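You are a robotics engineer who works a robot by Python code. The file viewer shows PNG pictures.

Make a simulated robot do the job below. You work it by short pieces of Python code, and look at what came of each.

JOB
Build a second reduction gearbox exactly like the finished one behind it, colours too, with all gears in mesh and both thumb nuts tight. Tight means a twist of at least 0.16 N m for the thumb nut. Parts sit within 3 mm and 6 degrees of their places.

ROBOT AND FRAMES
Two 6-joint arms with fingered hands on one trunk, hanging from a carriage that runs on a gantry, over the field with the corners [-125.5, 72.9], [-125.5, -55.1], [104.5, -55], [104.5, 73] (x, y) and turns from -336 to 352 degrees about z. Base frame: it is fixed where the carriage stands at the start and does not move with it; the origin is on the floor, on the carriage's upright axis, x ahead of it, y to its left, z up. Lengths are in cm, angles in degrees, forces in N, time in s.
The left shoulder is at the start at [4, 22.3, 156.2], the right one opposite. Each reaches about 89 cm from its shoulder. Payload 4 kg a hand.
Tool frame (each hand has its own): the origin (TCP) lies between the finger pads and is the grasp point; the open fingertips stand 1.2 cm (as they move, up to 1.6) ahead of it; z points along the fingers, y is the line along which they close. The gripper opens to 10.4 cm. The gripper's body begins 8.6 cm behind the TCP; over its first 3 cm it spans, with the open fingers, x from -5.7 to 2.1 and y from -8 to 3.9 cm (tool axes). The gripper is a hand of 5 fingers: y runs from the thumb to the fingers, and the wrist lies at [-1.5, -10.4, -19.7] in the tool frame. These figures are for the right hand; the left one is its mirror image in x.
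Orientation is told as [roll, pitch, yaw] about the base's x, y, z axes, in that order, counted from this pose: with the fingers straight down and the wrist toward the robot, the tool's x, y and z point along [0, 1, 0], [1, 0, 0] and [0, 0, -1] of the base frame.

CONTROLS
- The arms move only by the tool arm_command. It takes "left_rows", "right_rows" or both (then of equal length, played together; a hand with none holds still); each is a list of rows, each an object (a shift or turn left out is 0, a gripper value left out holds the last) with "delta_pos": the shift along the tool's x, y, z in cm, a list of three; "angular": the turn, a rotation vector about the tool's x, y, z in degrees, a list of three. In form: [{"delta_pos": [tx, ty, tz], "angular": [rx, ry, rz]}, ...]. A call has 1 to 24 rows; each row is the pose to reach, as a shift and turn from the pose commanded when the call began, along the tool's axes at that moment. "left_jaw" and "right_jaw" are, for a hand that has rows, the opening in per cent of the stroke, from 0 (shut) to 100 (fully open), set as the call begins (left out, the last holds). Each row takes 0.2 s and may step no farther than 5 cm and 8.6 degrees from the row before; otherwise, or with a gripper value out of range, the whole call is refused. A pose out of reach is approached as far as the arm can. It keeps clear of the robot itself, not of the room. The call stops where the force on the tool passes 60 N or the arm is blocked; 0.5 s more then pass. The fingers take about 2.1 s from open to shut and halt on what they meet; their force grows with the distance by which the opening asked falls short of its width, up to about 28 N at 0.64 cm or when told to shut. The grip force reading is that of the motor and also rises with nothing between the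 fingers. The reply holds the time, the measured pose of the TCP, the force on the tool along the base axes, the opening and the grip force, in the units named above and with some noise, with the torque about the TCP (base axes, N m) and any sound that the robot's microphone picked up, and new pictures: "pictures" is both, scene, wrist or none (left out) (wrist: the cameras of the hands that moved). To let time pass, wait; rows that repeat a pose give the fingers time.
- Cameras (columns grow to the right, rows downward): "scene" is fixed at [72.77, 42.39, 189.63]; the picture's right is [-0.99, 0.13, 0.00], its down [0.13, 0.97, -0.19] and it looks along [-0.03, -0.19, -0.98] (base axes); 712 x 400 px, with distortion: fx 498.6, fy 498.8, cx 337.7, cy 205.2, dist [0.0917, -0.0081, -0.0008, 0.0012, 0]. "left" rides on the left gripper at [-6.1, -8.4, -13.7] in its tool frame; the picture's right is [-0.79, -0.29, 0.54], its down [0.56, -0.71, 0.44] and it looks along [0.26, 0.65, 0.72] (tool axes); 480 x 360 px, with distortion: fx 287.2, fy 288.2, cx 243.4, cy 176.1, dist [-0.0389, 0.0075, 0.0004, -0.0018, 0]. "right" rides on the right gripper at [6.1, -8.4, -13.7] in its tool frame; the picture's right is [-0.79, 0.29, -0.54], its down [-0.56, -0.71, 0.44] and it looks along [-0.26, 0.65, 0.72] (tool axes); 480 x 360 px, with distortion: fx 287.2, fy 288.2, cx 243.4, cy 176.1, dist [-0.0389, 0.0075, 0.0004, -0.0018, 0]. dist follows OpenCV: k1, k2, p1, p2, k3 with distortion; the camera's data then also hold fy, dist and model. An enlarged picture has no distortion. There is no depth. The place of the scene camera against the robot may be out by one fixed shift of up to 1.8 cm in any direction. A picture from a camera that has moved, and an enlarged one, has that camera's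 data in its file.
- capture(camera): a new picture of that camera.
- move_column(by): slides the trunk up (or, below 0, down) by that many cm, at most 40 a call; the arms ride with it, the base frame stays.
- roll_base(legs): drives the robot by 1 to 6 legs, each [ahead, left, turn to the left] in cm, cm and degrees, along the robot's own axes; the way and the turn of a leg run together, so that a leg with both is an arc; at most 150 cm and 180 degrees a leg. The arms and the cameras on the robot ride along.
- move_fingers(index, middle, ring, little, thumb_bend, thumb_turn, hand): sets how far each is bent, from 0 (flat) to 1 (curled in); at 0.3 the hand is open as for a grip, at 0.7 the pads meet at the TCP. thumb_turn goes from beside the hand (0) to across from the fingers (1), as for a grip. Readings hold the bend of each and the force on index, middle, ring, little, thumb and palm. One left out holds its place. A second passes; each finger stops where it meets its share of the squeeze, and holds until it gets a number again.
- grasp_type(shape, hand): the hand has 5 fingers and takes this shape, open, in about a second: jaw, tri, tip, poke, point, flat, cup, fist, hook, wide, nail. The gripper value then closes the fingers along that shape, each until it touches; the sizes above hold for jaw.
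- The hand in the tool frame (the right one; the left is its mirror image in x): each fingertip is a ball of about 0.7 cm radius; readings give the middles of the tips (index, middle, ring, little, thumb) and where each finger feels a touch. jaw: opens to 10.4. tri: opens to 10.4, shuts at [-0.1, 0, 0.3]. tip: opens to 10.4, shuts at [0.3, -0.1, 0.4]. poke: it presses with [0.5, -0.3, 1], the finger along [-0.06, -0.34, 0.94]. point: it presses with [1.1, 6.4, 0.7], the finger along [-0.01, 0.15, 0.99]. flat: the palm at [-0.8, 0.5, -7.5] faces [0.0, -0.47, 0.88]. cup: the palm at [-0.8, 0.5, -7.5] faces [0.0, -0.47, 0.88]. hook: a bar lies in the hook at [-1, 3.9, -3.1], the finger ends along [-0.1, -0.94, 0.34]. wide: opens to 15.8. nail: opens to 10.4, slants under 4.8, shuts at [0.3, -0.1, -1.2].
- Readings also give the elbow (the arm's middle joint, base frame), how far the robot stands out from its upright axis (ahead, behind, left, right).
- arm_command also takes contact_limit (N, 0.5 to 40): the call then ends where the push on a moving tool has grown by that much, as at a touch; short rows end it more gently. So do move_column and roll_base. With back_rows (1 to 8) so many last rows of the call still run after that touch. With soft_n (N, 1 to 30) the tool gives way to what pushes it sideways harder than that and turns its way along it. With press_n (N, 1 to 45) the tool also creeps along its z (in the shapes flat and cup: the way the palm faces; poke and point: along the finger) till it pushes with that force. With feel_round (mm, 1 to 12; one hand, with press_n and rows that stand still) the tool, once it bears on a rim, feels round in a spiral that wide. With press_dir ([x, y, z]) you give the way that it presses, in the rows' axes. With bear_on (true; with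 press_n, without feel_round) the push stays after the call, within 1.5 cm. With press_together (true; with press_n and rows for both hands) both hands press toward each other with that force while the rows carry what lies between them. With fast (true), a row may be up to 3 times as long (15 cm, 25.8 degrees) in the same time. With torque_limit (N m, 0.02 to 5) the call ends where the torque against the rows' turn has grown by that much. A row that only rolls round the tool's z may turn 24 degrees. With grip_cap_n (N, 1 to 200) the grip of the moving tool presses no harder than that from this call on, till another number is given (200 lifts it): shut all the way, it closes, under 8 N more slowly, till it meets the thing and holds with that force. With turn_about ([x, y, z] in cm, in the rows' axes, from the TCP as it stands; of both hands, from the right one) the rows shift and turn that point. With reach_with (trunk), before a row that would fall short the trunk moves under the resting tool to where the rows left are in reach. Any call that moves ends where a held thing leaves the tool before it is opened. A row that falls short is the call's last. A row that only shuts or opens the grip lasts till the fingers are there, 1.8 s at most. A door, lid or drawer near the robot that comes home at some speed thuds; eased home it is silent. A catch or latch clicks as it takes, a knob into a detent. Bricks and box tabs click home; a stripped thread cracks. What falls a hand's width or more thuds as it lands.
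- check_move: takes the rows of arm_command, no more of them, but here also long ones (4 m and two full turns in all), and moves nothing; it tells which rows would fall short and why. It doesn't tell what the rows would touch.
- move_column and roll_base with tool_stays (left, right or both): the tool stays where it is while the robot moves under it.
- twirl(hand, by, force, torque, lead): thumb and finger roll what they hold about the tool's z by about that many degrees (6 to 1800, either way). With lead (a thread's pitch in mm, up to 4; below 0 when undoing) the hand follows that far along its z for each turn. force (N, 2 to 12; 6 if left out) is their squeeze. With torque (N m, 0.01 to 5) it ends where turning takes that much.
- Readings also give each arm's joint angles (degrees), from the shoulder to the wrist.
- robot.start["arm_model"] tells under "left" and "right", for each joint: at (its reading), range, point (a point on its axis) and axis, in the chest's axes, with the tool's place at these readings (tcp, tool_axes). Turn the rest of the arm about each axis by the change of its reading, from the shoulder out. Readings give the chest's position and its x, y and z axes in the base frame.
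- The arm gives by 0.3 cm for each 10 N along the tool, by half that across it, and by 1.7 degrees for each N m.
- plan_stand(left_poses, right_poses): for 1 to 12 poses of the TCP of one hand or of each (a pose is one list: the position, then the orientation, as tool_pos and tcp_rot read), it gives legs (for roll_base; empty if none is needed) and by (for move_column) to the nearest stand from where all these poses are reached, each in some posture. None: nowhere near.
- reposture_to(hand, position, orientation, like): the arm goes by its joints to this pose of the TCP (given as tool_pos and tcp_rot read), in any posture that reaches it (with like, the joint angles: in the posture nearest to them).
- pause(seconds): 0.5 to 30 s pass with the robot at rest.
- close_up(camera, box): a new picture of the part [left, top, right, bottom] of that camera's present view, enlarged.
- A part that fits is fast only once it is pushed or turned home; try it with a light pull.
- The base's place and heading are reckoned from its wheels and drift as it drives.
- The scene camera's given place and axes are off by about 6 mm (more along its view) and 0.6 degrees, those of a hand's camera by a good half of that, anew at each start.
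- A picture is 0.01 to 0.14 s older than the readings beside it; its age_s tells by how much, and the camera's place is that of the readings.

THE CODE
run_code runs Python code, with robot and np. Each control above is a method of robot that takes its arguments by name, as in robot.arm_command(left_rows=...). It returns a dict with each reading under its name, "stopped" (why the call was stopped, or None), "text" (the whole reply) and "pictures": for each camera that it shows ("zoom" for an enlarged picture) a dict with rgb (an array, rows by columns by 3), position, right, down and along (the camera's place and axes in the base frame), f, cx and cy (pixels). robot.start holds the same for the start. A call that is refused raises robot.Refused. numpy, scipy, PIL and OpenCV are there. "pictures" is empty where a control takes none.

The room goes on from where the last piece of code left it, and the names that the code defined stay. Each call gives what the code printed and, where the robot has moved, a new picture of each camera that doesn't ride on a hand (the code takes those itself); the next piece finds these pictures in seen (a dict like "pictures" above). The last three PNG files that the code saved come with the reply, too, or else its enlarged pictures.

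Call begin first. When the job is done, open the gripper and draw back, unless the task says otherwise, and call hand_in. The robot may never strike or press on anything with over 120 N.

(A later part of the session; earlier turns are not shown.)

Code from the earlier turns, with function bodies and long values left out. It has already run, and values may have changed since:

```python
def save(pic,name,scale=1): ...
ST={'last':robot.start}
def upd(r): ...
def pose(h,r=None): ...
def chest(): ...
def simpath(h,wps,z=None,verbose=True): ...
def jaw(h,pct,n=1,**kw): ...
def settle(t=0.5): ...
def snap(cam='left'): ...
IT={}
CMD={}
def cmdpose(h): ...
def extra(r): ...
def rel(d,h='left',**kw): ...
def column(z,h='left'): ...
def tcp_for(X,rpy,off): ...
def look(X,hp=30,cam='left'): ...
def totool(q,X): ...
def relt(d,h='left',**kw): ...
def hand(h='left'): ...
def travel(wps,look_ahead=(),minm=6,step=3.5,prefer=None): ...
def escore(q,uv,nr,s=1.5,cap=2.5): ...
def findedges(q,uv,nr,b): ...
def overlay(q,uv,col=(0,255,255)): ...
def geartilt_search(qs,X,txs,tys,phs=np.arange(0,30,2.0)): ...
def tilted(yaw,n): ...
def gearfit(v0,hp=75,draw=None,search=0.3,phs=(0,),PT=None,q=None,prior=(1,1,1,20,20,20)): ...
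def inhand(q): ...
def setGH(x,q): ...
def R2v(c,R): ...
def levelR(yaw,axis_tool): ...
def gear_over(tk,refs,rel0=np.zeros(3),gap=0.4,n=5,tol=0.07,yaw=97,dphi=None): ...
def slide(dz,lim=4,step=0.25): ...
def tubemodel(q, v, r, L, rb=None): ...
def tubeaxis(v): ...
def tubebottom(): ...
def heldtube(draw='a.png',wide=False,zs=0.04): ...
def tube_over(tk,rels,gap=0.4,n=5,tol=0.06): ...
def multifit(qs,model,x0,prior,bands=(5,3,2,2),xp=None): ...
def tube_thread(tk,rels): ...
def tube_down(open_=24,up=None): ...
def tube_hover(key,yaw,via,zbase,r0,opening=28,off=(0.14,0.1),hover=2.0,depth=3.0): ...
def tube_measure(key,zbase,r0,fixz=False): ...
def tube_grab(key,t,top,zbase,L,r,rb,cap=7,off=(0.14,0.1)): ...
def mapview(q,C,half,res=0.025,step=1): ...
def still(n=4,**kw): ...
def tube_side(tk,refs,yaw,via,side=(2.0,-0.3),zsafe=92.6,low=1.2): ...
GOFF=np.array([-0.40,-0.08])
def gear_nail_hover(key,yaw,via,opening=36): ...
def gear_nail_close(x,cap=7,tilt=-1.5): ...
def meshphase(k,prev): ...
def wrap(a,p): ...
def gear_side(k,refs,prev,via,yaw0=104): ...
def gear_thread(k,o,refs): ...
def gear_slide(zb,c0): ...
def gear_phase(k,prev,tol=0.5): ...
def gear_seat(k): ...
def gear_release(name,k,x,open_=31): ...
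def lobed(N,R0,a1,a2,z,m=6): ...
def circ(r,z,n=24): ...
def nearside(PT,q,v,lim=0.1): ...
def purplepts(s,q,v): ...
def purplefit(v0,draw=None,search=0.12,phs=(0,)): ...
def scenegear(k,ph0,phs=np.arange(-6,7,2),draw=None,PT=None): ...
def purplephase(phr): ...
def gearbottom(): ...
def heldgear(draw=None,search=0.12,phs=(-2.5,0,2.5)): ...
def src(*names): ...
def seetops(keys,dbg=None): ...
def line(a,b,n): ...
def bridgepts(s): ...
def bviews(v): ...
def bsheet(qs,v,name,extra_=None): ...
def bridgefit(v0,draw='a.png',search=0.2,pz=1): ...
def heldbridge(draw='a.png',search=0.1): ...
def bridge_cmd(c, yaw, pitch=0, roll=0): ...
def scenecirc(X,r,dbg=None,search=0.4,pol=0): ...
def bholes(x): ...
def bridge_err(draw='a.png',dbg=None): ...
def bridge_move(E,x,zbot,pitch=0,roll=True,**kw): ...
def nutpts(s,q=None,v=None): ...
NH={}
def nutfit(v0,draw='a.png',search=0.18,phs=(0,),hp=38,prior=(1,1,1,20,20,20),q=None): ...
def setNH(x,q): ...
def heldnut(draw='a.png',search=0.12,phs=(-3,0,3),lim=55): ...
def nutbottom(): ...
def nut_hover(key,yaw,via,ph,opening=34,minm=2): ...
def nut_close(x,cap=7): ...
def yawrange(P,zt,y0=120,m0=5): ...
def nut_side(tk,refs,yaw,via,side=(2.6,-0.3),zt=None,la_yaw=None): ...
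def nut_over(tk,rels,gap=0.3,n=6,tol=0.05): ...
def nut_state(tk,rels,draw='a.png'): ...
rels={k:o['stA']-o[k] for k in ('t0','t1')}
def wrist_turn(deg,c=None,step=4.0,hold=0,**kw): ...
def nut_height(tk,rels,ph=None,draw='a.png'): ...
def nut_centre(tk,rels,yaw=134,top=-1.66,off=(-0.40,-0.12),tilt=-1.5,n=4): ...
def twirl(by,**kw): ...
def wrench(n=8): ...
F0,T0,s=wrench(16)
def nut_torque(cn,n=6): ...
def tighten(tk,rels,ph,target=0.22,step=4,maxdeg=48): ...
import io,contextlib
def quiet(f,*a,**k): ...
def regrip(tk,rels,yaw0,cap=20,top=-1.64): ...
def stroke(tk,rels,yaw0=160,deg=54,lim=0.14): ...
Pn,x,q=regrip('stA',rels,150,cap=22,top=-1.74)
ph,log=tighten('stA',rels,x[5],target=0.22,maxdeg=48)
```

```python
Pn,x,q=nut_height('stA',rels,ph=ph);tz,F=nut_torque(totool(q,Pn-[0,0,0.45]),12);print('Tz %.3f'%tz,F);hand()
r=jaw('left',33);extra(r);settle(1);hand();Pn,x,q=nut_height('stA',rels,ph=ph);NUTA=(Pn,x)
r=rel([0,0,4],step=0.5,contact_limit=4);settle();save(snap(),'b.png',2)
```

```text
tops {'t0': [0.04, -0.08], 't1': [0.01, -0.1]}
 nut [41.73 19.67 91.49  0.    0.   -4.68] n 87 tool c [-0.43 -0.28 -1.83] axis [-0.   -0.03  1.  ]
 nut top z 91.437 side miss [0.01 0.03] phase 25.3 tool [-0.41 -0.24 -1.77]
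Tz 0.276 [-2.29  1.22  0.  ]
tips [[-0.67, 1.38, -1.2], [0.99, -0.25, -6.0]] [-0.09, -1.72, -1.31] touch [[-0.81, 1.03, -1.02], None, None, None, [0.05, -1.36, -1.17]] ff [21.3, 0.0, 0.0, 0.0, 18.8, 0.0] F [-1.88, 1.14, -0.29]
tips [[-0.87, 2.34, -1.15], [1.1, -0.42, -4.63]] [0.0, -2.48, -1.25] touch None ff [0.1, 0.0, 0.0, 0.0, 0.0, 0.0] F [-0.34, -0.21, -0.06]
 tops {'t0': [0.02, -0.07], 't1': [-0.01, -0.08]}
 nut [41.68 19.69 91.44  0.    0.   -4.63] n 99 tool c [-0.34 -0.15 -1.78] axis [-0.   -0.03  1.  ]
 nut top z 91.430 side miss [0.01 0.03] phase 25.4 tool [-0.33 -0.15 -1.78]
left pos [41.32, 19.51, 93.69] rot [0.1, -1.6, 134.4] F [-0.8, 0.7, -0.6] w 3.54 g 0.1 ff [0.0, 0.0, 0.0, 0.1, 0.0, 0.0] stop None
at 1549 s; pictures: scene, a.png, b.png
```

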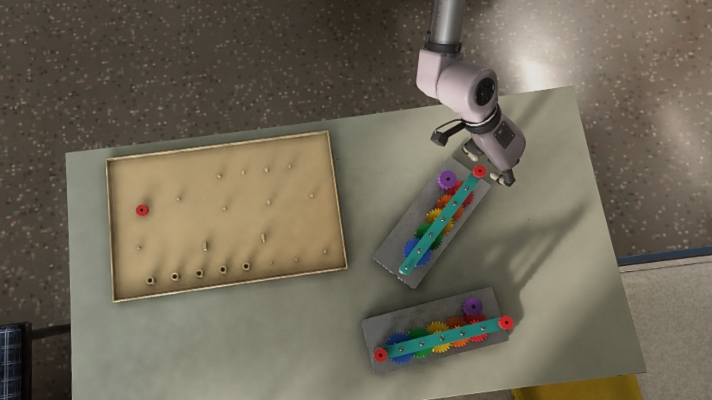

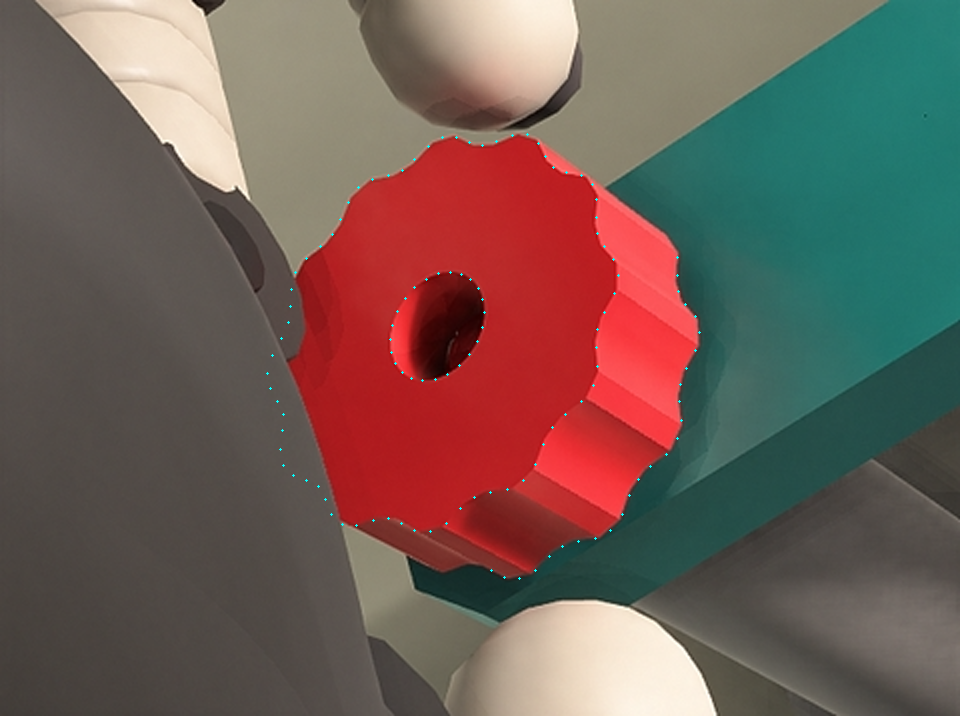

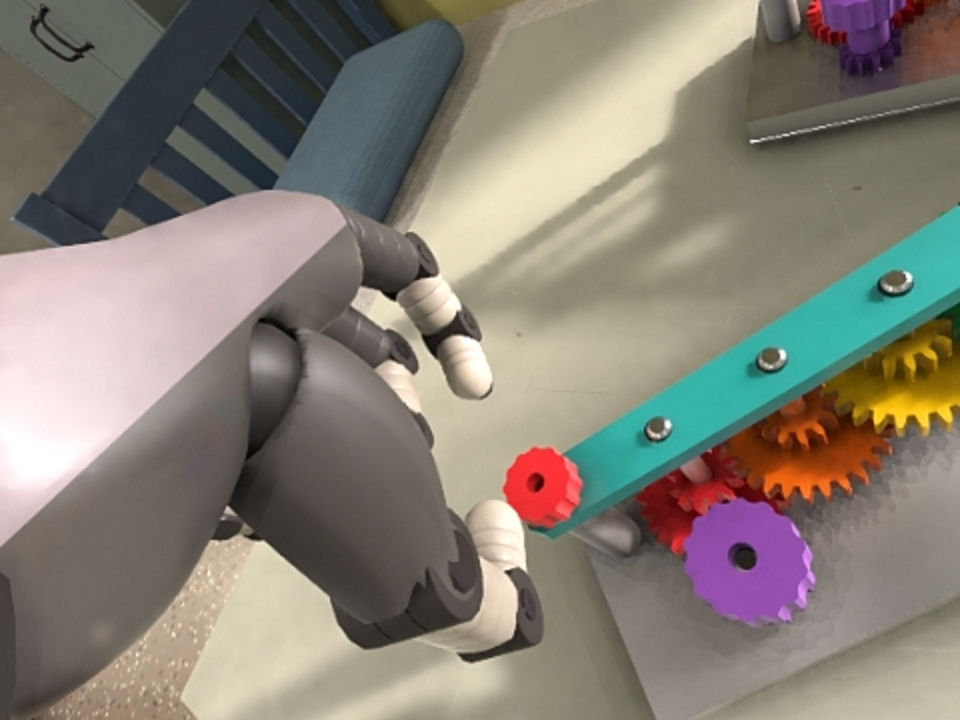

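```python
IT['nut1']=np.array([112.59,16.55,83.45])
travel([([55,15,95],[0,0,120]),([72,16,95],[0,0,90]),([90,18,94],[0,0,55])])
for yaw in (-15,0,10,20,31):
    rp=[0,0,yaw];P=tcp_for(IT['nut1'],rp,[GOFF[0],GOFF[1],0.8])
    print(yaw,[(z,round(simpath('left',[([104,19,90],[0,0,30]),(P+[0,0,1.5],rp),(P,rp),(P-[0,0,2.6],rp),(P+[0,0,3],rp)],z,False))) for z in range(140,158,2)])
```

```text
left pos [90.18, 18.08, 93.81] rot [0.2, -0.1, 54.7] F [0.0, 0.1, -0.5] w 3.54 g 0.1 ff [0.1, 0.1, 0.0, 0.0, 0.0, 0.0] stop None
-15 [(140, 12), (142, 12), (144, 13), (146, -100), (148, -100), (150, -100), (152, -100), (154, -100), (156, -100)]
0 [(140, 10), (142, 11), (144, 11), (146, 12), (148, 13), (150, -100), (152, -100), (154, -100), (156, -100)]
10 [(140, 9), (142, 9), (144, 10), (146, 11), (148, 11), (150, 6), (152, -100), (154, -100), (156, -100)]
20 [(140, 7), (142, 7), (144, 8), (146, 9), (148, 10), (150, 10), (152, -100), (154, -100), (156, -100)]
31 [(140, 4), (142, 5), (144, 6), (146, 7), (148, 8), (150, 8), (152, 9), (154, -100), (156, -100)]
at 1553 s; pictures: scene
```

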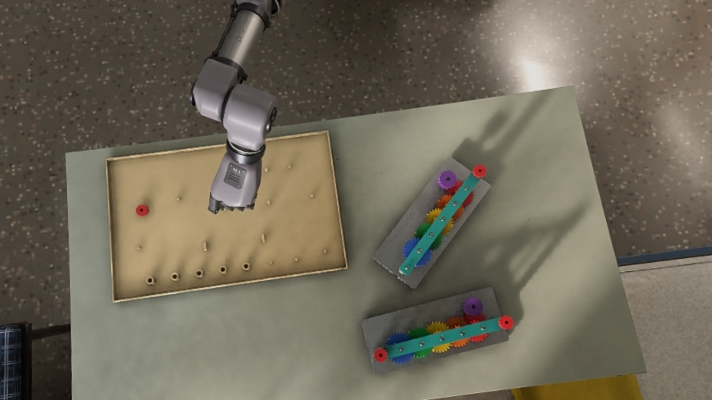

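```python
column(145)
x=nut_hover('nut1',1,[([104,19,90],[0,0,28])],3.75);save(snap(),'b.png',2)
```

```text
left pos [112.55, 16.93, 84.45] rot [-0.2, 0.0, 1.3] F [0.4, -0.6, -0.1] w 3.54 g 0.1 ff [0.0, 0.1, 0.0, 0.1, 0.0, 0.0] stop None
 nut [112.58  16.42  83.47   0.     0.     3.7 ] n 113 tool c [-0.39 -0.08  0.99] axis [ 0. -0.  1.]
 nut [112.59  16.46  83.47   0.     0.     3.76] n 119 tool c [-0.45 -0.13 -1.3 ] axis [0. 0. 1.]
tips [[-0.86, 2.33, -1.21], [1.1, -0.42, -4.63]] [0.0, -2.48, -1.25] touch [[-1.02, 1.84, -0.54], None, None, None, [-0.5, -2.1, -0.57]] ff [2.4, 0.0, 0.0, 0.1, 2.5, 0.0] F [-0.08, -0.25, 1.92]
 nut [112.58  16.38  83.4    0.09   0.02   3.75] n 119 tool c [-0.54 -0.21 -1.59] axis [ 0. -0.  1.]
at 1562 s; pictures: scene, a.png, b.png
```

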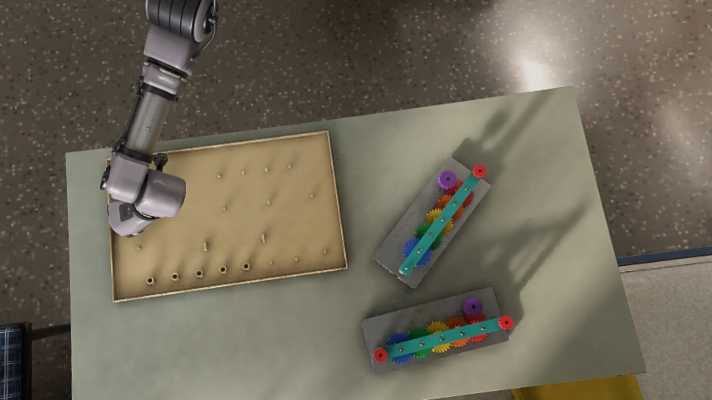

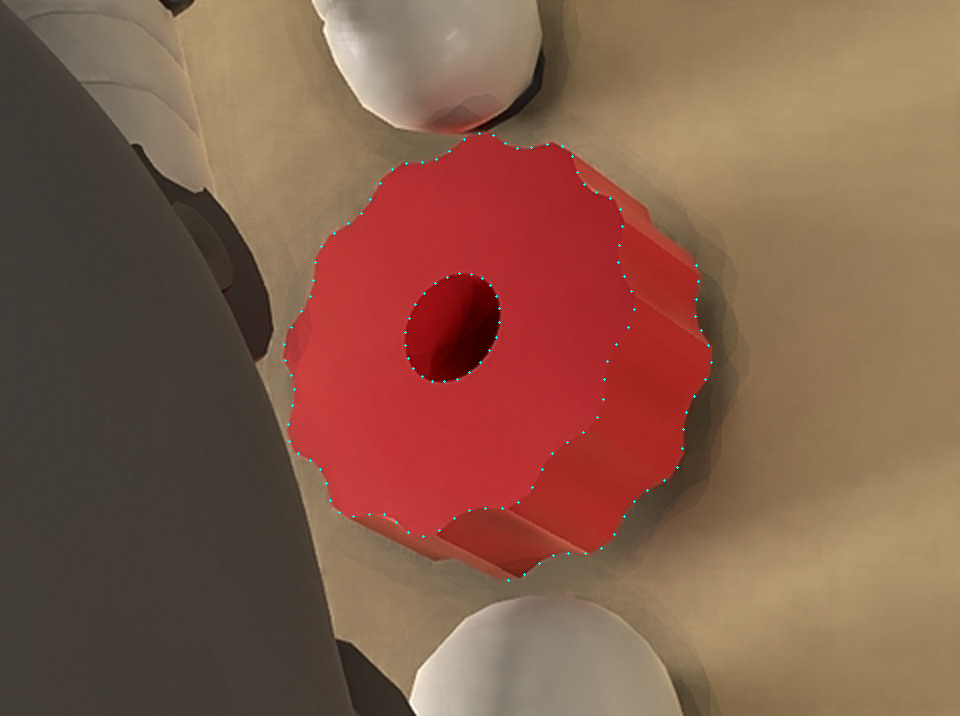

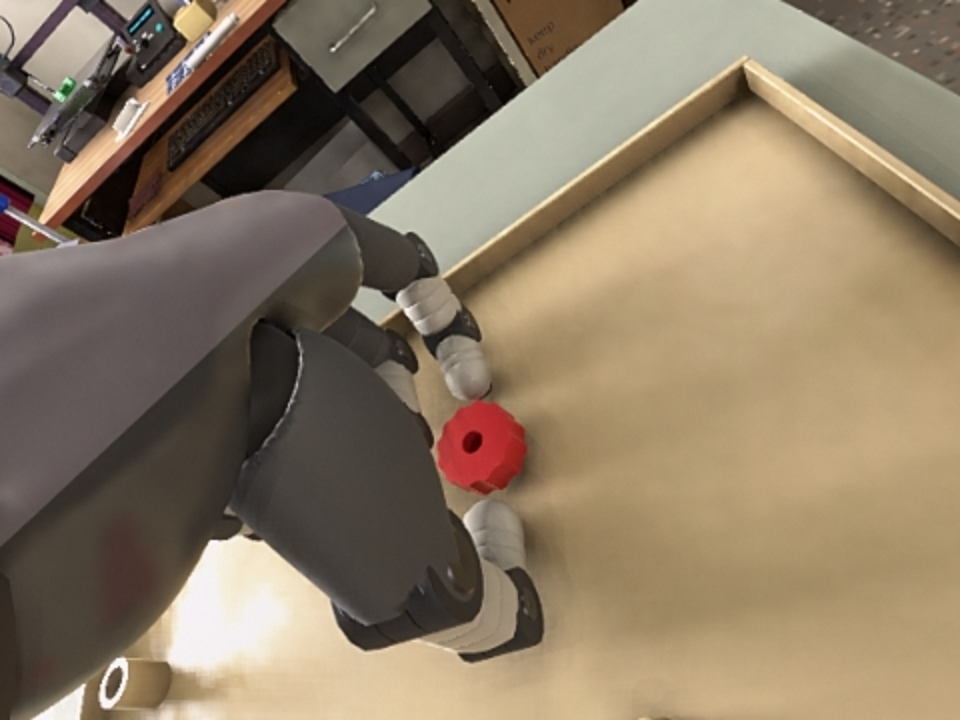

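```python
relt([0,0,-0.25],quiet=True)
for i in range(3):
    settle();x,n,q=nutfit(x,prior=(1,1,1,0.002,0.002,20));t=totool(q,x[:3]);e=t[:2]-[-0.37,-0.15]
    if np.linalg.norm(e)<0.07: break
    relt([e[0],e[1],0],quiet=True)
still(4,press_n=3);x,n,q=nutfit(x);x,q=nut_close(x)
```

```text
nut [112.51  16.41  83.47   0.09   0.02   3.87] n 120 tool c [-0.45 -0.29 -1.46] axis [ 0. -0.  1.]
 nut [112.57  16.44  83.43   0.09   0.02   3.82] n 114 tool c [-0.35 -0.08 -1.46] axis [ 0. -0.  1.]
 nut [112.69  16.44  83.36   0.23   0.04   3.8 ] n 115 tool c [-0.41 -0.12 -1.54] axis [ 0.01 -0.    1.  ]
tips [[-0.76, 2.4, -1.3], [1.1, -0.42, -4.63]] [-0.1, -2.45, -1.37] touch [[-1.21, 1.98, -0.45], None, None, None, [-0.26, -2.28, -0.64]] ff [0.7, 0.0, 0.0, 0.0, 2.0, 0.0] F [0.21, 0.29, 2.65]
tips [[-0.68, 1.4, -1.21], [1.07, -0.27, -5.9]] [0.02, -1.96, -1.34] touch [[-0.57, 0.99, -1.14], None, None, None, [-0.25, -1.52, -1.07]] ff [7.4, 0.1, 0.0, 0.0, 8.9, 0.0] F [-0.58, -0.97, 4.04]
left pos [112.71, 16.84, 81.79] rot [-0.4, -1.0, 1.3] F [-0.58, -0.97, 4.04] w 1.88 g 6.6 ff [7.4, 0.1, 0.0, 0.0, 8.9, 0.0] stop None
 nut [112.41  16.43  83.4    0.12   0.52   3.3 ] n 105 tool c [-0.37 -0.28 -1.6 ] axis [ 0.01 -0.03  1.  ]
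left pos [112.58, 16.87, 82.38] rot [-0.3, -0.9, 1.3] F [0.3, -0.9, -0.2] w 1.83 g 6.8 ff [5.6, 0.0, 0.0, 0.0, 5.7, 0.0] stop None
tips [[-0.68, 1.4, -1.21], [1.07, -0.27, -5.9]] [0.03, -1.97, -1.26] touch [[-0.61, 0.98, -1.27], None, None, None, [-0.2, -1.34, -1.31]] ff [6.2, 0.0, 0.0, 0.0, 6.2, 0.0] F [0.06, 0.11, -0.15]
 nut [112.41  16.45  83.93   0.23  -0.15   3.95] n 105 tool c [-0.36 -0.25 -1.53] axis [ 0.01 -0.01  1.  ]
at 1572 s; pictures: scene, b.png, a.png
```

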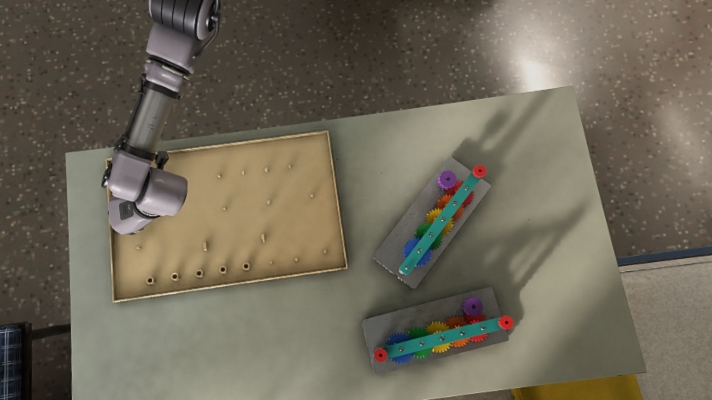

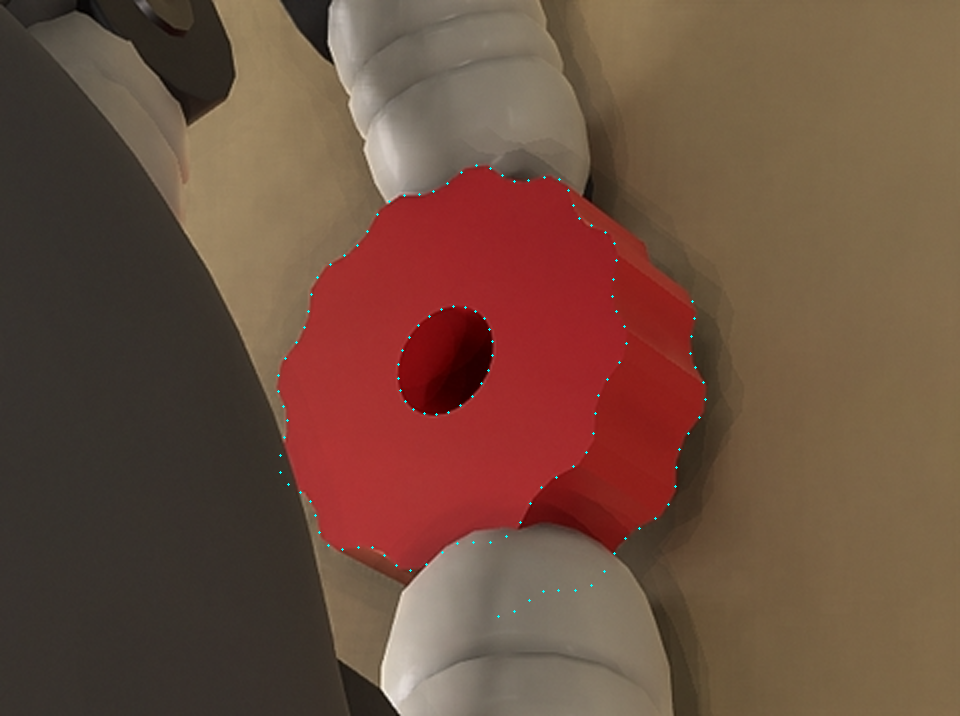

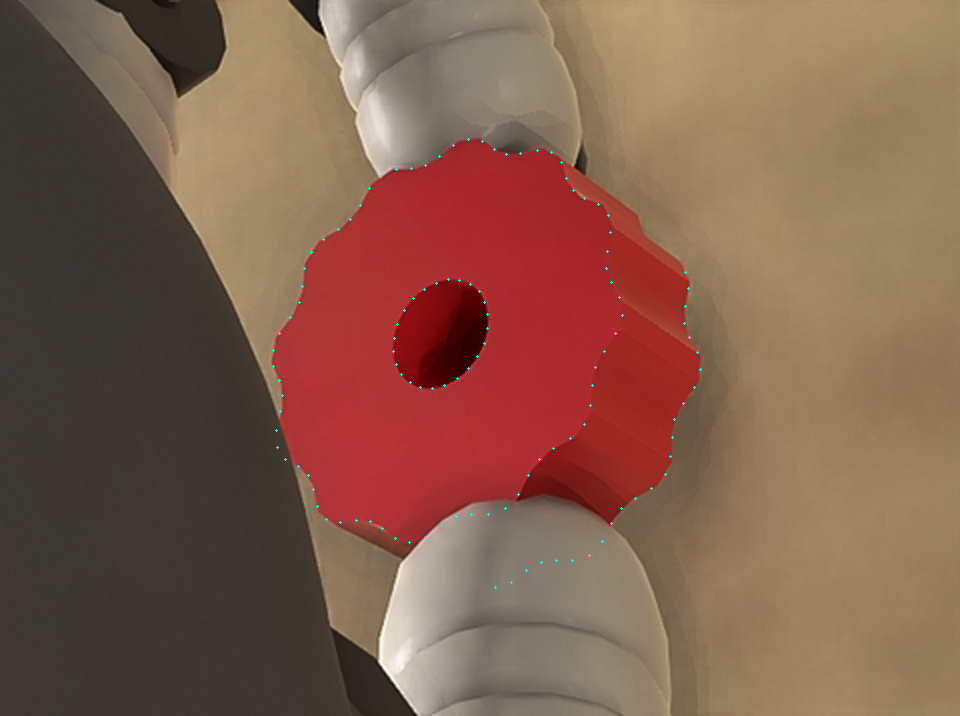

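```python
rel([0,0,3.5],step=1.0,quiet=True)
travel([([104,19,90],[0,0,28]),([90,20,93.5],[0,0,60]),([72,28,94],[0,0,100])],step=2.5);settle();hand();x,q=heldnut()
o=nut_side('stB',['t3','t2','t1'],132,[([64,33,94],[0,0,120])],zt=141);print(o,chest())
```

```text
left pos [72.28, 28.11, 94.22] rot [-0.2, -0.4, 99.9] F [0.7, -0.3, -0.3] w 1.84 g 7.0 ff [6.1, 0.0, 0.0, 0.0, 6.1, 0.0] stop None
tips [[-0.68, 1.4, -1.21], [1.07, -0.27, -5.9]] [0.03, -1.97, -1.26] touch [[-0.64, 1.03, -1.22], None, None, None, [-0.22, -1.42, -1.28]] ff [6.1, 0.1, 0.0, 0.1, 6.0, 0.0] F [-0.02, 0.12, -0.05]
 nut [ 72.71  27.89  95.72  -0.4    0.2  102.73] n 103 tool c [-0.35 -0.25 -1.51] axis [ 0.01 -0.02  1.  ]
margin 40.45679899096773
tips [[-0.68, 1.4, -1.21], [1.07, -0.27, -5.9]] [0.03, -1.97, -1.26] touch [[-0.54, 0.97, -1.16], None, None, None, [-0.18, -1.42, -1.28]] ff [6.1, 0.1, 0.0, 0.1, 6.1, 0.0] F [0.23, -0.27, -0.04]
 nut [ 57.47  35.    93.43   0.02  -0.4  134.78] n 104 tool c [-0.38 -0.28 -1.55] axis [ 0.   -0.02  1.  ]
 tops {'stB': [-0.1, 0.1], 't2': [-0.01, 0.1], 't1': [-0.01, 0.07]}
{'stB': array([-0.1,  0.1,  0. ]), 't2': array([-0.01,  0.1 ,  0.  ]), 't1': array([-0.01,  0.07,  0.  ])} (97.55, -34.86, np.float64(65.73149894771298), 141.26)
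at 1583 s; pictures: scene, a.png, c.png, b.png
```

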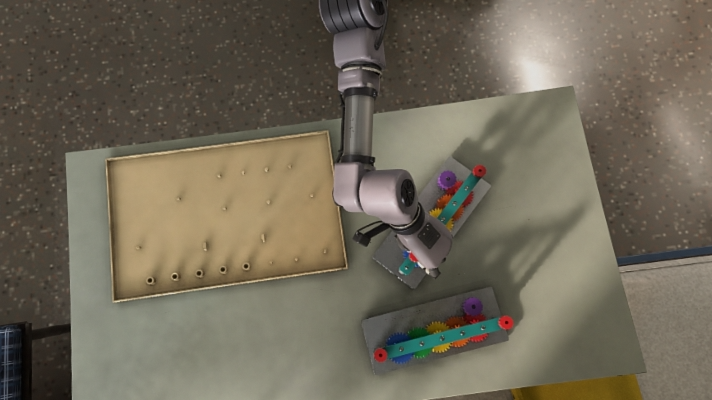

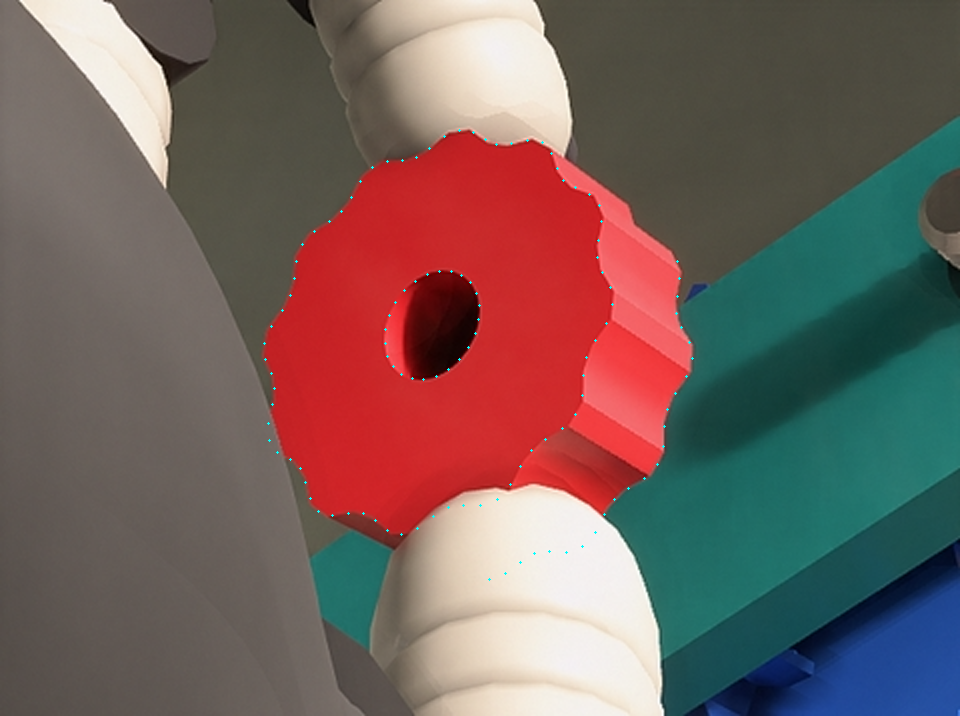

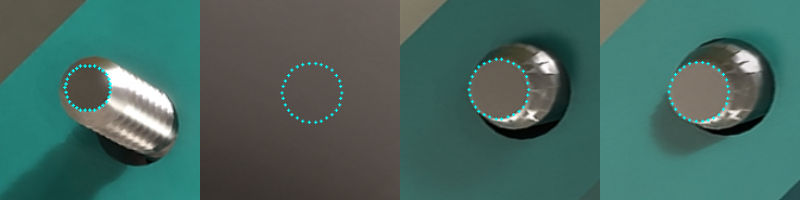

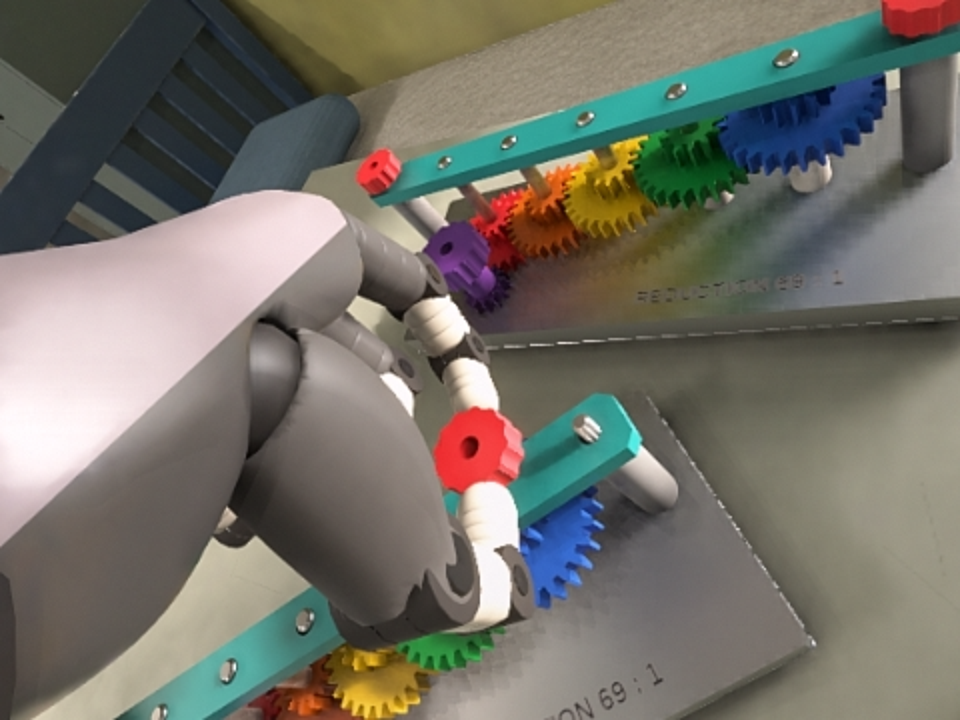

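```python
relsA=rels;rels={k:o['stB']-o[k] for k in ('t2','t1')}
e,x=nut_over('stB',rels)
r=rel([e[0],e[1],e[2]-0.3-0.4],step=0.06,contact_limit=2.4);settle();hand();d,x=nut_state('stB',rels);save(snap(),'b.png',2)
```

```text
nut [ 57.46  35.    93.43  -0.03  -0.43 134.81] n 105 tool c [-0.38 -0.28 -1.55] axis [ 0.   -0.02  1.  ]
 tops {'t2': [-0.01, 0.1], 't1': [-0.01, 0.07]}
 err [ 1.7   1.99 -0.93] tilt 0.4
 nut [ 59.23  36.93  92.82  -0.07  -0.4  134.88] n 101 tool c [-0.38 -0.28 -1.56] axis [ 0.   -0.02  1.  ]
 tops {'t2': [0.05, 0.05]}
 err [-0.01  0.01 -0.32] tilt 0.4
 nut [ 59.33  36.99  92.46  -0.04  -0.47 134.9 ] n 103 tool c [-0.38 -0.29 -1.57] axis [ 0.   -0.02  1.  ]
 tops {'t2': [0.21, 0.14]}
 err [0.05 0.04 0.04] tilt 0.5
 nut [ 59.3   36.8   92.59  -0.54  -0.67 134.92] n 104 tool c [-0.38 -0.26 -1.54] axis [ 0.   -0.03  1.  ]
 tops {'t2': [0.07, 0.03], 't1': [0.07, 0.02]}
 err [-0.07  0.14 -0.09] tilt 0.9
 nut [ 59.3   37.01  92.48   0.    -0.21 134.94] n 104 tool c [-0.38 -0.26 -1.55] axis [ 0.   -0.03  1.  ]
 tops {'t2': [0.01, 0.04]}
 err [-0.12 -0.08  0.02] tilt 0.2
 nut [ 59.1   37.    92.5    0.05  -0.15 134.88] n 104 tool c [-0.37 -0.26 -1.53] axis [ 0.   -0.03  1.  ]
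 tops {'t2': [0.0, 0.15]}
 err [ 0.08  0.03 -0.  ] tilt 0.2
left pos [58.71, 36.85, 90.32] rot [-0.4, -1.5, 131.8] F [-0.7, -0.3, -1.2] w 1.86 g 7.0 ff [6.0, 0.1, 0.0, 0.0, 5.6, 0.1] stop None
tips [[-0.68, 1.4, -1.21], [1.07, -0.27, -5.9]] [0.03, -1.97, -1.26] touch [[-0.54, 1.02, -1.22], None, None, None, [-0.23, -1.4, -1.3]] ff [5.9, 0.0, 0.0, 0.0, 5.6, 0.1] F [0.21, 0.59, -1.24]
 nut [ 59.19  36.89  91.85  -0.23  -0.33 134.96] n 105 tool c [-0.39 -0.27 -1.53] axis [ 0.01 -0.03  1.  ]
 tops {'t2': [-0.04, 0.01]}
 nut bottom - stud top [ 0.06 -0.02 -0.35] tilt [-0.23 -0.33] F [0.21, 0.59, -1.24] T [-0.03, 0.01, 0.01]
at 1593 s; pictures: scene, a.png, b.png
```

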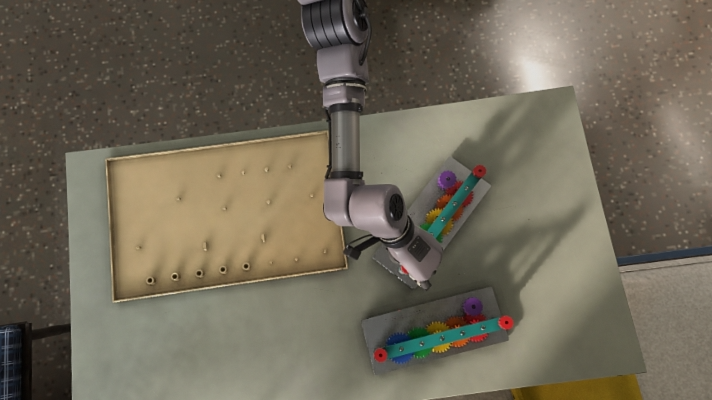

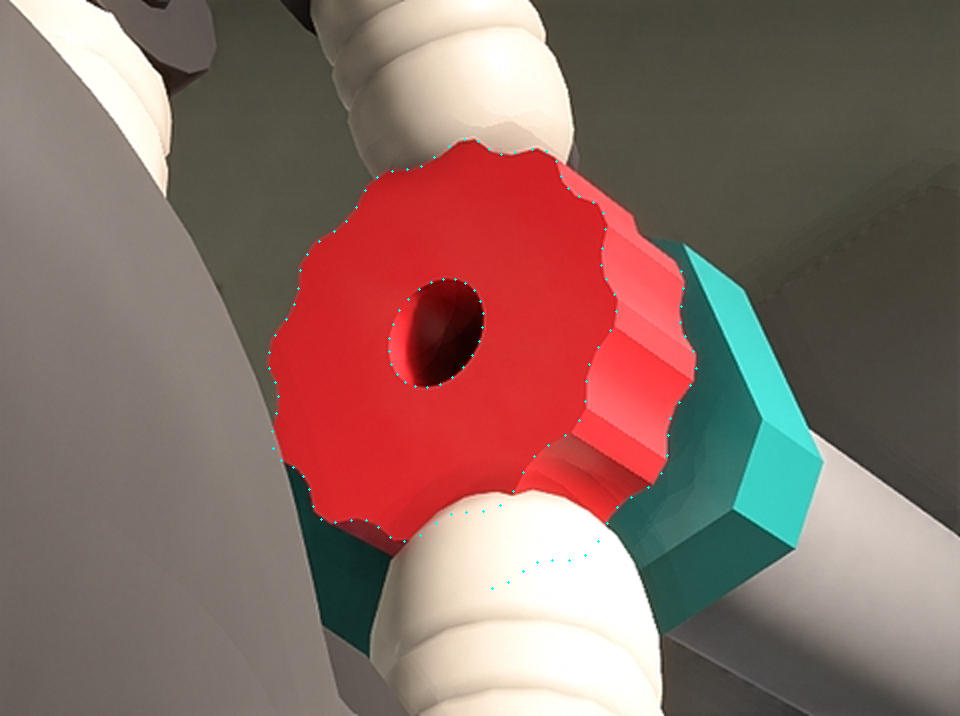

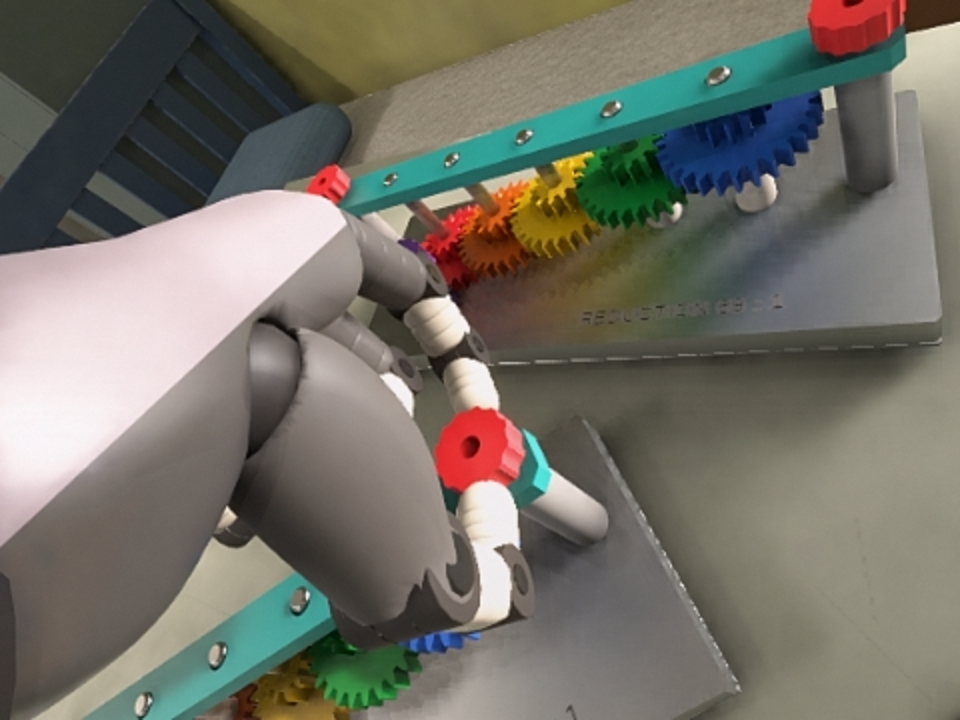

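```python
rels['t3']=rels['t2'].copy()
def nut_height(tk,rels,ph=None,draw='a.png'):
    o=seetops(list(rels));phs=np.arange(-15,15,3) if ph is None else (-3,0,3)
    if o: NH['T']=IT[tk]+np.mean([o[k]+rels[k] for k in o],0)
    T=NH['T']
    x,n,q=nutfit(np.r_[T[:2],NH.get('ztop',91.75),0,0,0 if ph is None else ph],draw,search=0.24,phs=phs,prior=(1,1,0.002 if o else 0.3,0.002,0.002,20))
    if n<55: raise RuntimeError('poor nut fit')
    if o:
        c=np.array(q['position']);d=x[:3]-c;s=((T[:2]-c[:2])@d[:2])/(d[:2]@d[:2]);Pn=c+s*d;NH['ztop']=Pn[2]
    else: Pn=x[:3].copy()
    print(' nut top z %.3f'%Pn[2],'side miss',(Pn[:2]-T[:2]).round(3),'phase %.1f'%(x[5]%30),'tool',totool(q,Pn));return Pn,x,q
r=still(6,press_n=2);settle();hand();d,x=nut_state('stB',rels)
r=wrist_turn(24,press_n=2,torque_limit=0.14);settle();hand();d,x=nut_state('stB',rels)
NH['ztop']=91.8;Pn,x,q=nut_height('stB',rels)
if not r['stopped'] and np.hypot(*heldnut(None)[0][3:5])<1.5:
    r=twirl(360,force=6,torque=0.12,lead=1.0);settle();Pn,x,q=nut_height('stB',rels)
```

```text
tips [[-0.68, 1.4, -1.21], [1.07, -0.27, -5.9]] [-0.02, -1.95, -1.44] touch [[-0.59, 1.0, -1.18], None, None, None, [-0.14, -1.37, -1.29]] ff [6.0, 0.0, 0.0, 0.0, 7.2, 0.1] F [0.62, -1.58, 2.59]
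 nut [ 59.19  36.9   91.8   -0.07  -0.17 134.98] n 106 tool c [-0.39 -0.28 -1.63] axis [ 0.01 -0.03  1.  ]
 tops {'t2': [0.02, 0.04], 't3': [0.01, 0.05]}
 nut bottom - stud top [-0.   -0.03 -0.4 ] tilt [-0.07 -0.17] F [0.62, -1.58, 2.59] T [-0.02, -0.01, -0.03]
left pos [58.73, 37.06, 90.29] rot [-0.1, -1.8, 108.2] F [-0.4, -1.0, 0.3] w 1.89 g 7.1 ff [6.2, 0.0, 0.1, 0.0, 6.4, 0.1] stop None
tips [[-0.68, 1.4, -1.21], [1.07, -0.27, -5.9]] [-0.1, -1.97, -1.36] touch [[-0.58, 1.04, -1.16], None, None, None, [-0.2, -1.35, -1.25]] ff [5.9, 0.0, 0.0, 0.0, 6.5, 0.0] F [0.17, -0.25, 1.36]
 nut [ 59.22  36.92  91.85  -0.45  -0.01 114.36] n 100 tool c [-0.4  -0.28 -1.62] axis [ 0.01 -0.04  1.  ]
 tops {'t3': [-0.0, 0.04]}
 nut bottom - stud top [ 0.04 -0.02 -0.35] tilt [-0.45 -0.01] F [0.17, -0.25, 1.36] T [0.03, -0.01, 0.03]
 tops {'t3': [-0.0, 0.04]}
 nut [59.19 36.94 91.8   0.    0.   -5.86] n 100 tool c [-0.38 -0.24 -1.56] axis [ 0.   -0.03  1.  ]
 nut top z 91.804 side miss [0.01 0.01] phase 24.1 tool [-0.38 -0.25 -1.57]
 nut [ 59.21  36.93  91.83  -0.24   0.07 114.18] n 100 tool c [-0.4  -0.27 -1.6 ] axis [ 0.01 -0.03  1.  ]
['time: 1649.1', 'left_tool_pos: [59.21, 37.02, 90.16]', 'left_tcp_rot: [0.5, -2.5, 107.8]', 'left_force: [0.2, -0.1, -0.4]', 'left_mean force: [-0.06, 0.19, 0.04]', 'left_ft_torque: [0.01, 0.03, 0.01]', 'left_width: 2.79', 'left_grasp_force: 0.1', 'left_finger forces: [0.1, 0.0, 0.0, 0.0, 0.0, 0.1]', 'left_fingertips: [[-0.81, 2.02, -1.19], [1.04, -0.39, -4.78], [2.68, -0.66, -5.56], [4.25, -0.94, -6.23], [0.03, -2.35, -1.27]]', 'fingers rolled: 360.0', 'strokes: 7'] None
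 tops {'t3': [0.08, 0.1]}
 nut [59.33 36.91 91.8   0.    0.   15.44] n 83 tool c [ 0.   -0.16 -1.64] axis [-0.01 -0.04  1.  ]
 nut top z 91.704 side miss [-0.01 -0.01] phase 15.4 tool [ 0.05 -0.09 -1.53]
at 1650 s; pictures: scene, a.png
```

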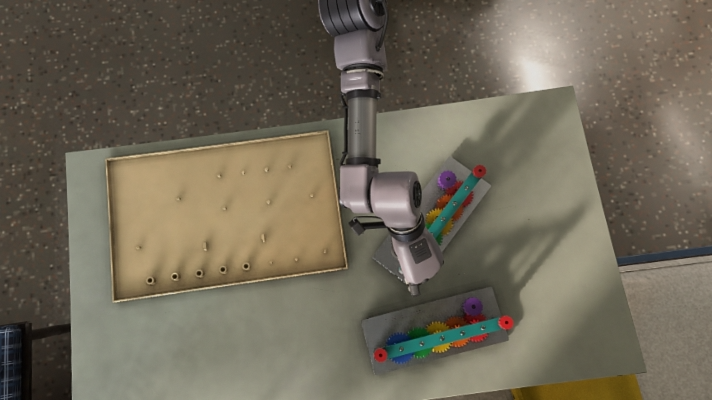

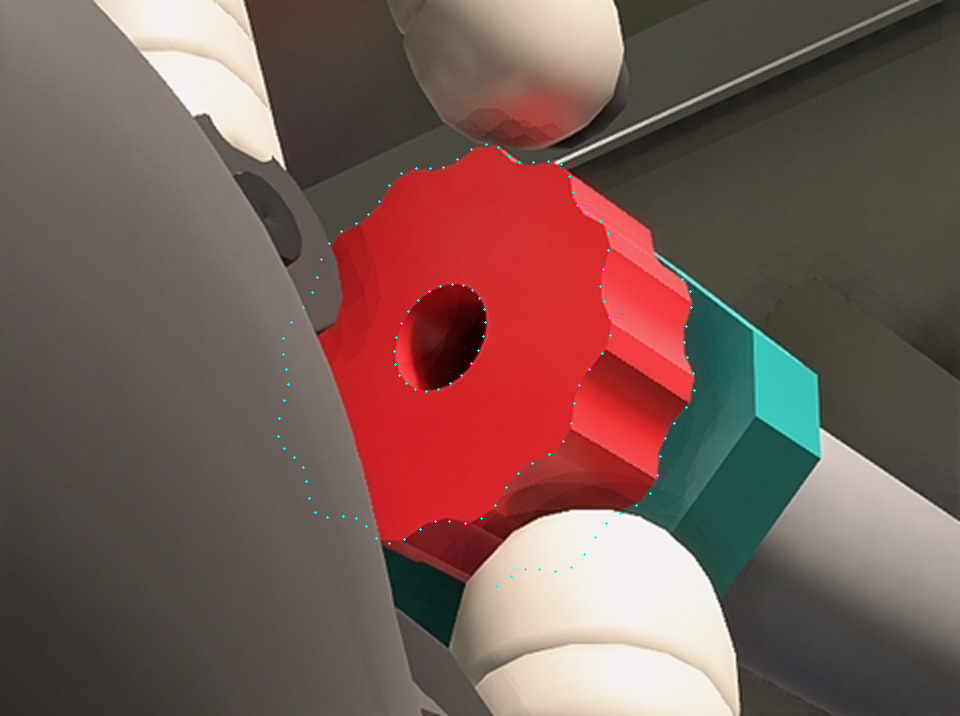

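```python
for i in range(2):
    Pn,x=quiet(nut_centre,'stB',rels,yaw=128);print(Pn)
    r=twirl(360,force=6,torque=0.12,lead=1.0);settle();Pn,x,q=nut_height('stB',rels)
    if r['stopped']: break
```

```text
[59.23 36.97 91.72]
['time: 1701.2', 'left_tool_pos: [59.24, 36.9, 90.27]', 'left_tcp_rot: [1.8, -1.3, 68.3]', 'left_force: [0.0, -1.0, -0.4]', 'left_mean force: [0.34, -0.01, 0.03]', 'left_ft_torque: [-0.01, 0.02, 0.0]', 'left_width: 2.81', 'left_grasp_force: 0.1', 'left_finger forces: [0.0, 0.0, 0.0, 0.0, 0.0, 0.0]', 'left_fingertips: [[-0.79, 2.01, -1.01], [1.05, -0.39, -4.63], [2.68, -0.66, -5.56], [4.25, -0.94, -6.23], [-0.01, -2.31, -1.35]]', 'fingers rolled: 360.0', 'strokes: 6'] None
 tops {}
 nut [59.21 36.87 91.7   0.    0.    7.11] n 94 tool c [ 0.08 -0.11 -1.44] axis [-0.03 -0.02  1.  ]
 nut top z 91.698 side miss [-0.03 -0.12] phase 7.1 tool [ 0.08 -0.11 -1.44]
[59.21 36.96 91.58]
['time: 1762.3', 'left_tool_pos: [59.2, 36.74, 90.02]', 'left_tcp_rot: [1.2, -2.0, 127.7]', 'left_force: [0.8, 0.3, 0.3]', 'left_mean force: [0.08, -0.03, -0.04]', 'left_ft_torque: [0.0, 0.02, -0.03]', 'left_width: 3.03', 'left_grasp_force: 0.1', 'left_finger forces: [0.0, 0.1, 0.0, 0.1, 0.0, 0.0]', 'left_fingertips: [[-0.75, 2.08, -1.2], [1.01, -0.43, -4.83], [2.68, -0.66, -5.56], [4.18, -0.88, -6.24], [-0.06, -2.2, -1.43]]', 'fingers rolled: 360.0', 'strokes: 7'] None
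 tops {'t2': [0.19, 0.15], 't3': [0.16, 0.13]}
 nut [59.33 36.93 91.58  0.    0.    7.11] n 89 tool c [-0.2   0.04 -1.57] axis [-0.02 -0.04  1.  ]
 nut top z 91.569 side miss [-0.03 -0.1 ] phase 7.1 tool [-0.2   0.05 -1.56]
at 1763 s; pictures: scene, a.png
```

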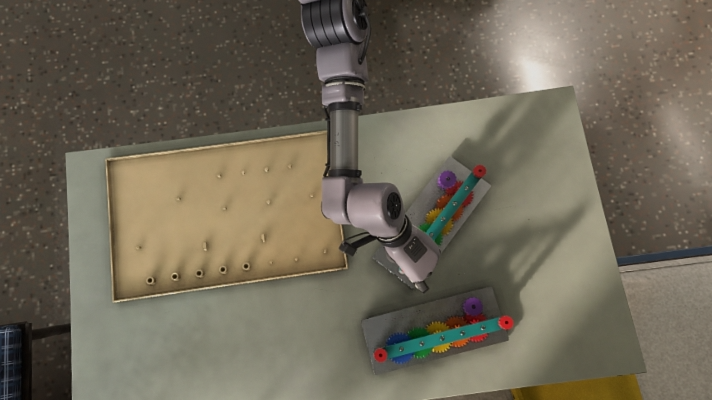

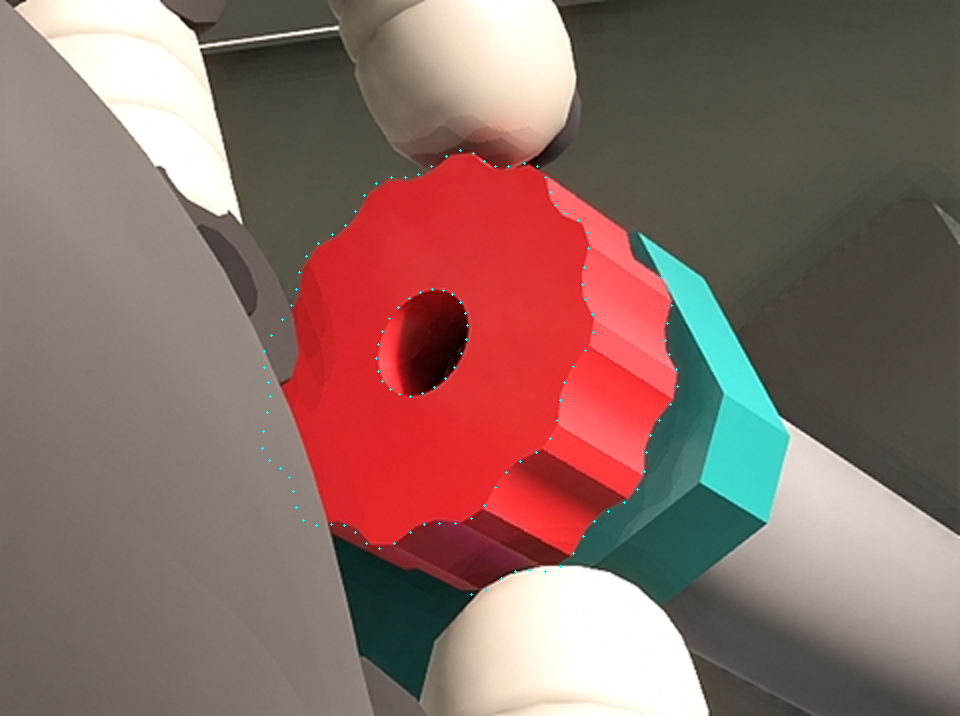

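```python
jaw('left',31);F0,T0,s=wrench(16);print(F0,T0.round(3).tolist())
for i in range(6):
    tz,r,x=stroke('stB',rels,yaw0=152,deg=54)
    if tz>0.06 or r['stopped']: break
```

```text
[-0.04 -0.11 -0.09] [-0.005, 0.006, -0.004]
regrip yaw 154 top 91.621 phase 7.0->6.5 tool [-0.39 -0.2  -1.58] ff [18.0, 0.0, 0.1, 0.2, 16.0, 0.1] F [-0.92, 1.56, 0.18]
 turned -53.8 nut -51.9 Tz 0.015 top 91.484 F [-0.1 -0.2  1.5] None
regrip yaw 162 top 91.549 phase -15.5->13.9 tool [-0.37 -0.16 -1.65] ff [18.0, 0.0, 0.0, 0.0, 15.5, 0.1] F [-1.76, 2.15, -0.33]
 turned -54.0 nut -52.3 Tz 0.033 top 91.479 F [-3.  -2.4 -0. ] None
regrip yaw 138 top 91.509 phase -9.0->-9.4 tool [-0.34 -0.18 -1.52] ff [18.2, 0.1, 0.0, 0.0, 15.9, 0.0] F [-0.9, 2.12, -0.08]
 turned -53.7 nut -53.7 Tz -0.025 top 91.540 F [-1.2  0.6  0. ] None
regrip yaw 144 top 91.502 phase -3.1->-2.9 tool [-0.34 -0.2  -1.57] ff [8.9, 0.0, 0.1, 0.1, 6.9, 0.1] F [-1.31, 1.91, 0.24]
 turned -53.6 nut -53.4 Tz 0.036 top 91.530 F [-1.7  2.1  0. ] None
regrip yaw 151 top 91.505 phase 3.7->3.4 tool [-0.41 -0.18 -1.63] ff [18.8, 0.0, 0.1, 0.0, 17.2, 0.0] F [-0.76, 1.39, -0.29]
 turned -53.5 nut -52.0 Tz 0.036 top 91.373 F [-0.5  1.   0. ] None
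regrip yaw 158 top 91.407 phase 11.4->11.0 tool [-0.33 -0.17 -1.6 ] ff [14.2, 0.1, 0.0, 0.0, 13.7, 0.1] F [0.01, 0.67, 0.38]
 turned -53.9 nut -51.5 Tz 0.050 top 91.386 F [ 0.1 -0.5  2.3] None
at 1861 s; pictures: scene, a.png
```

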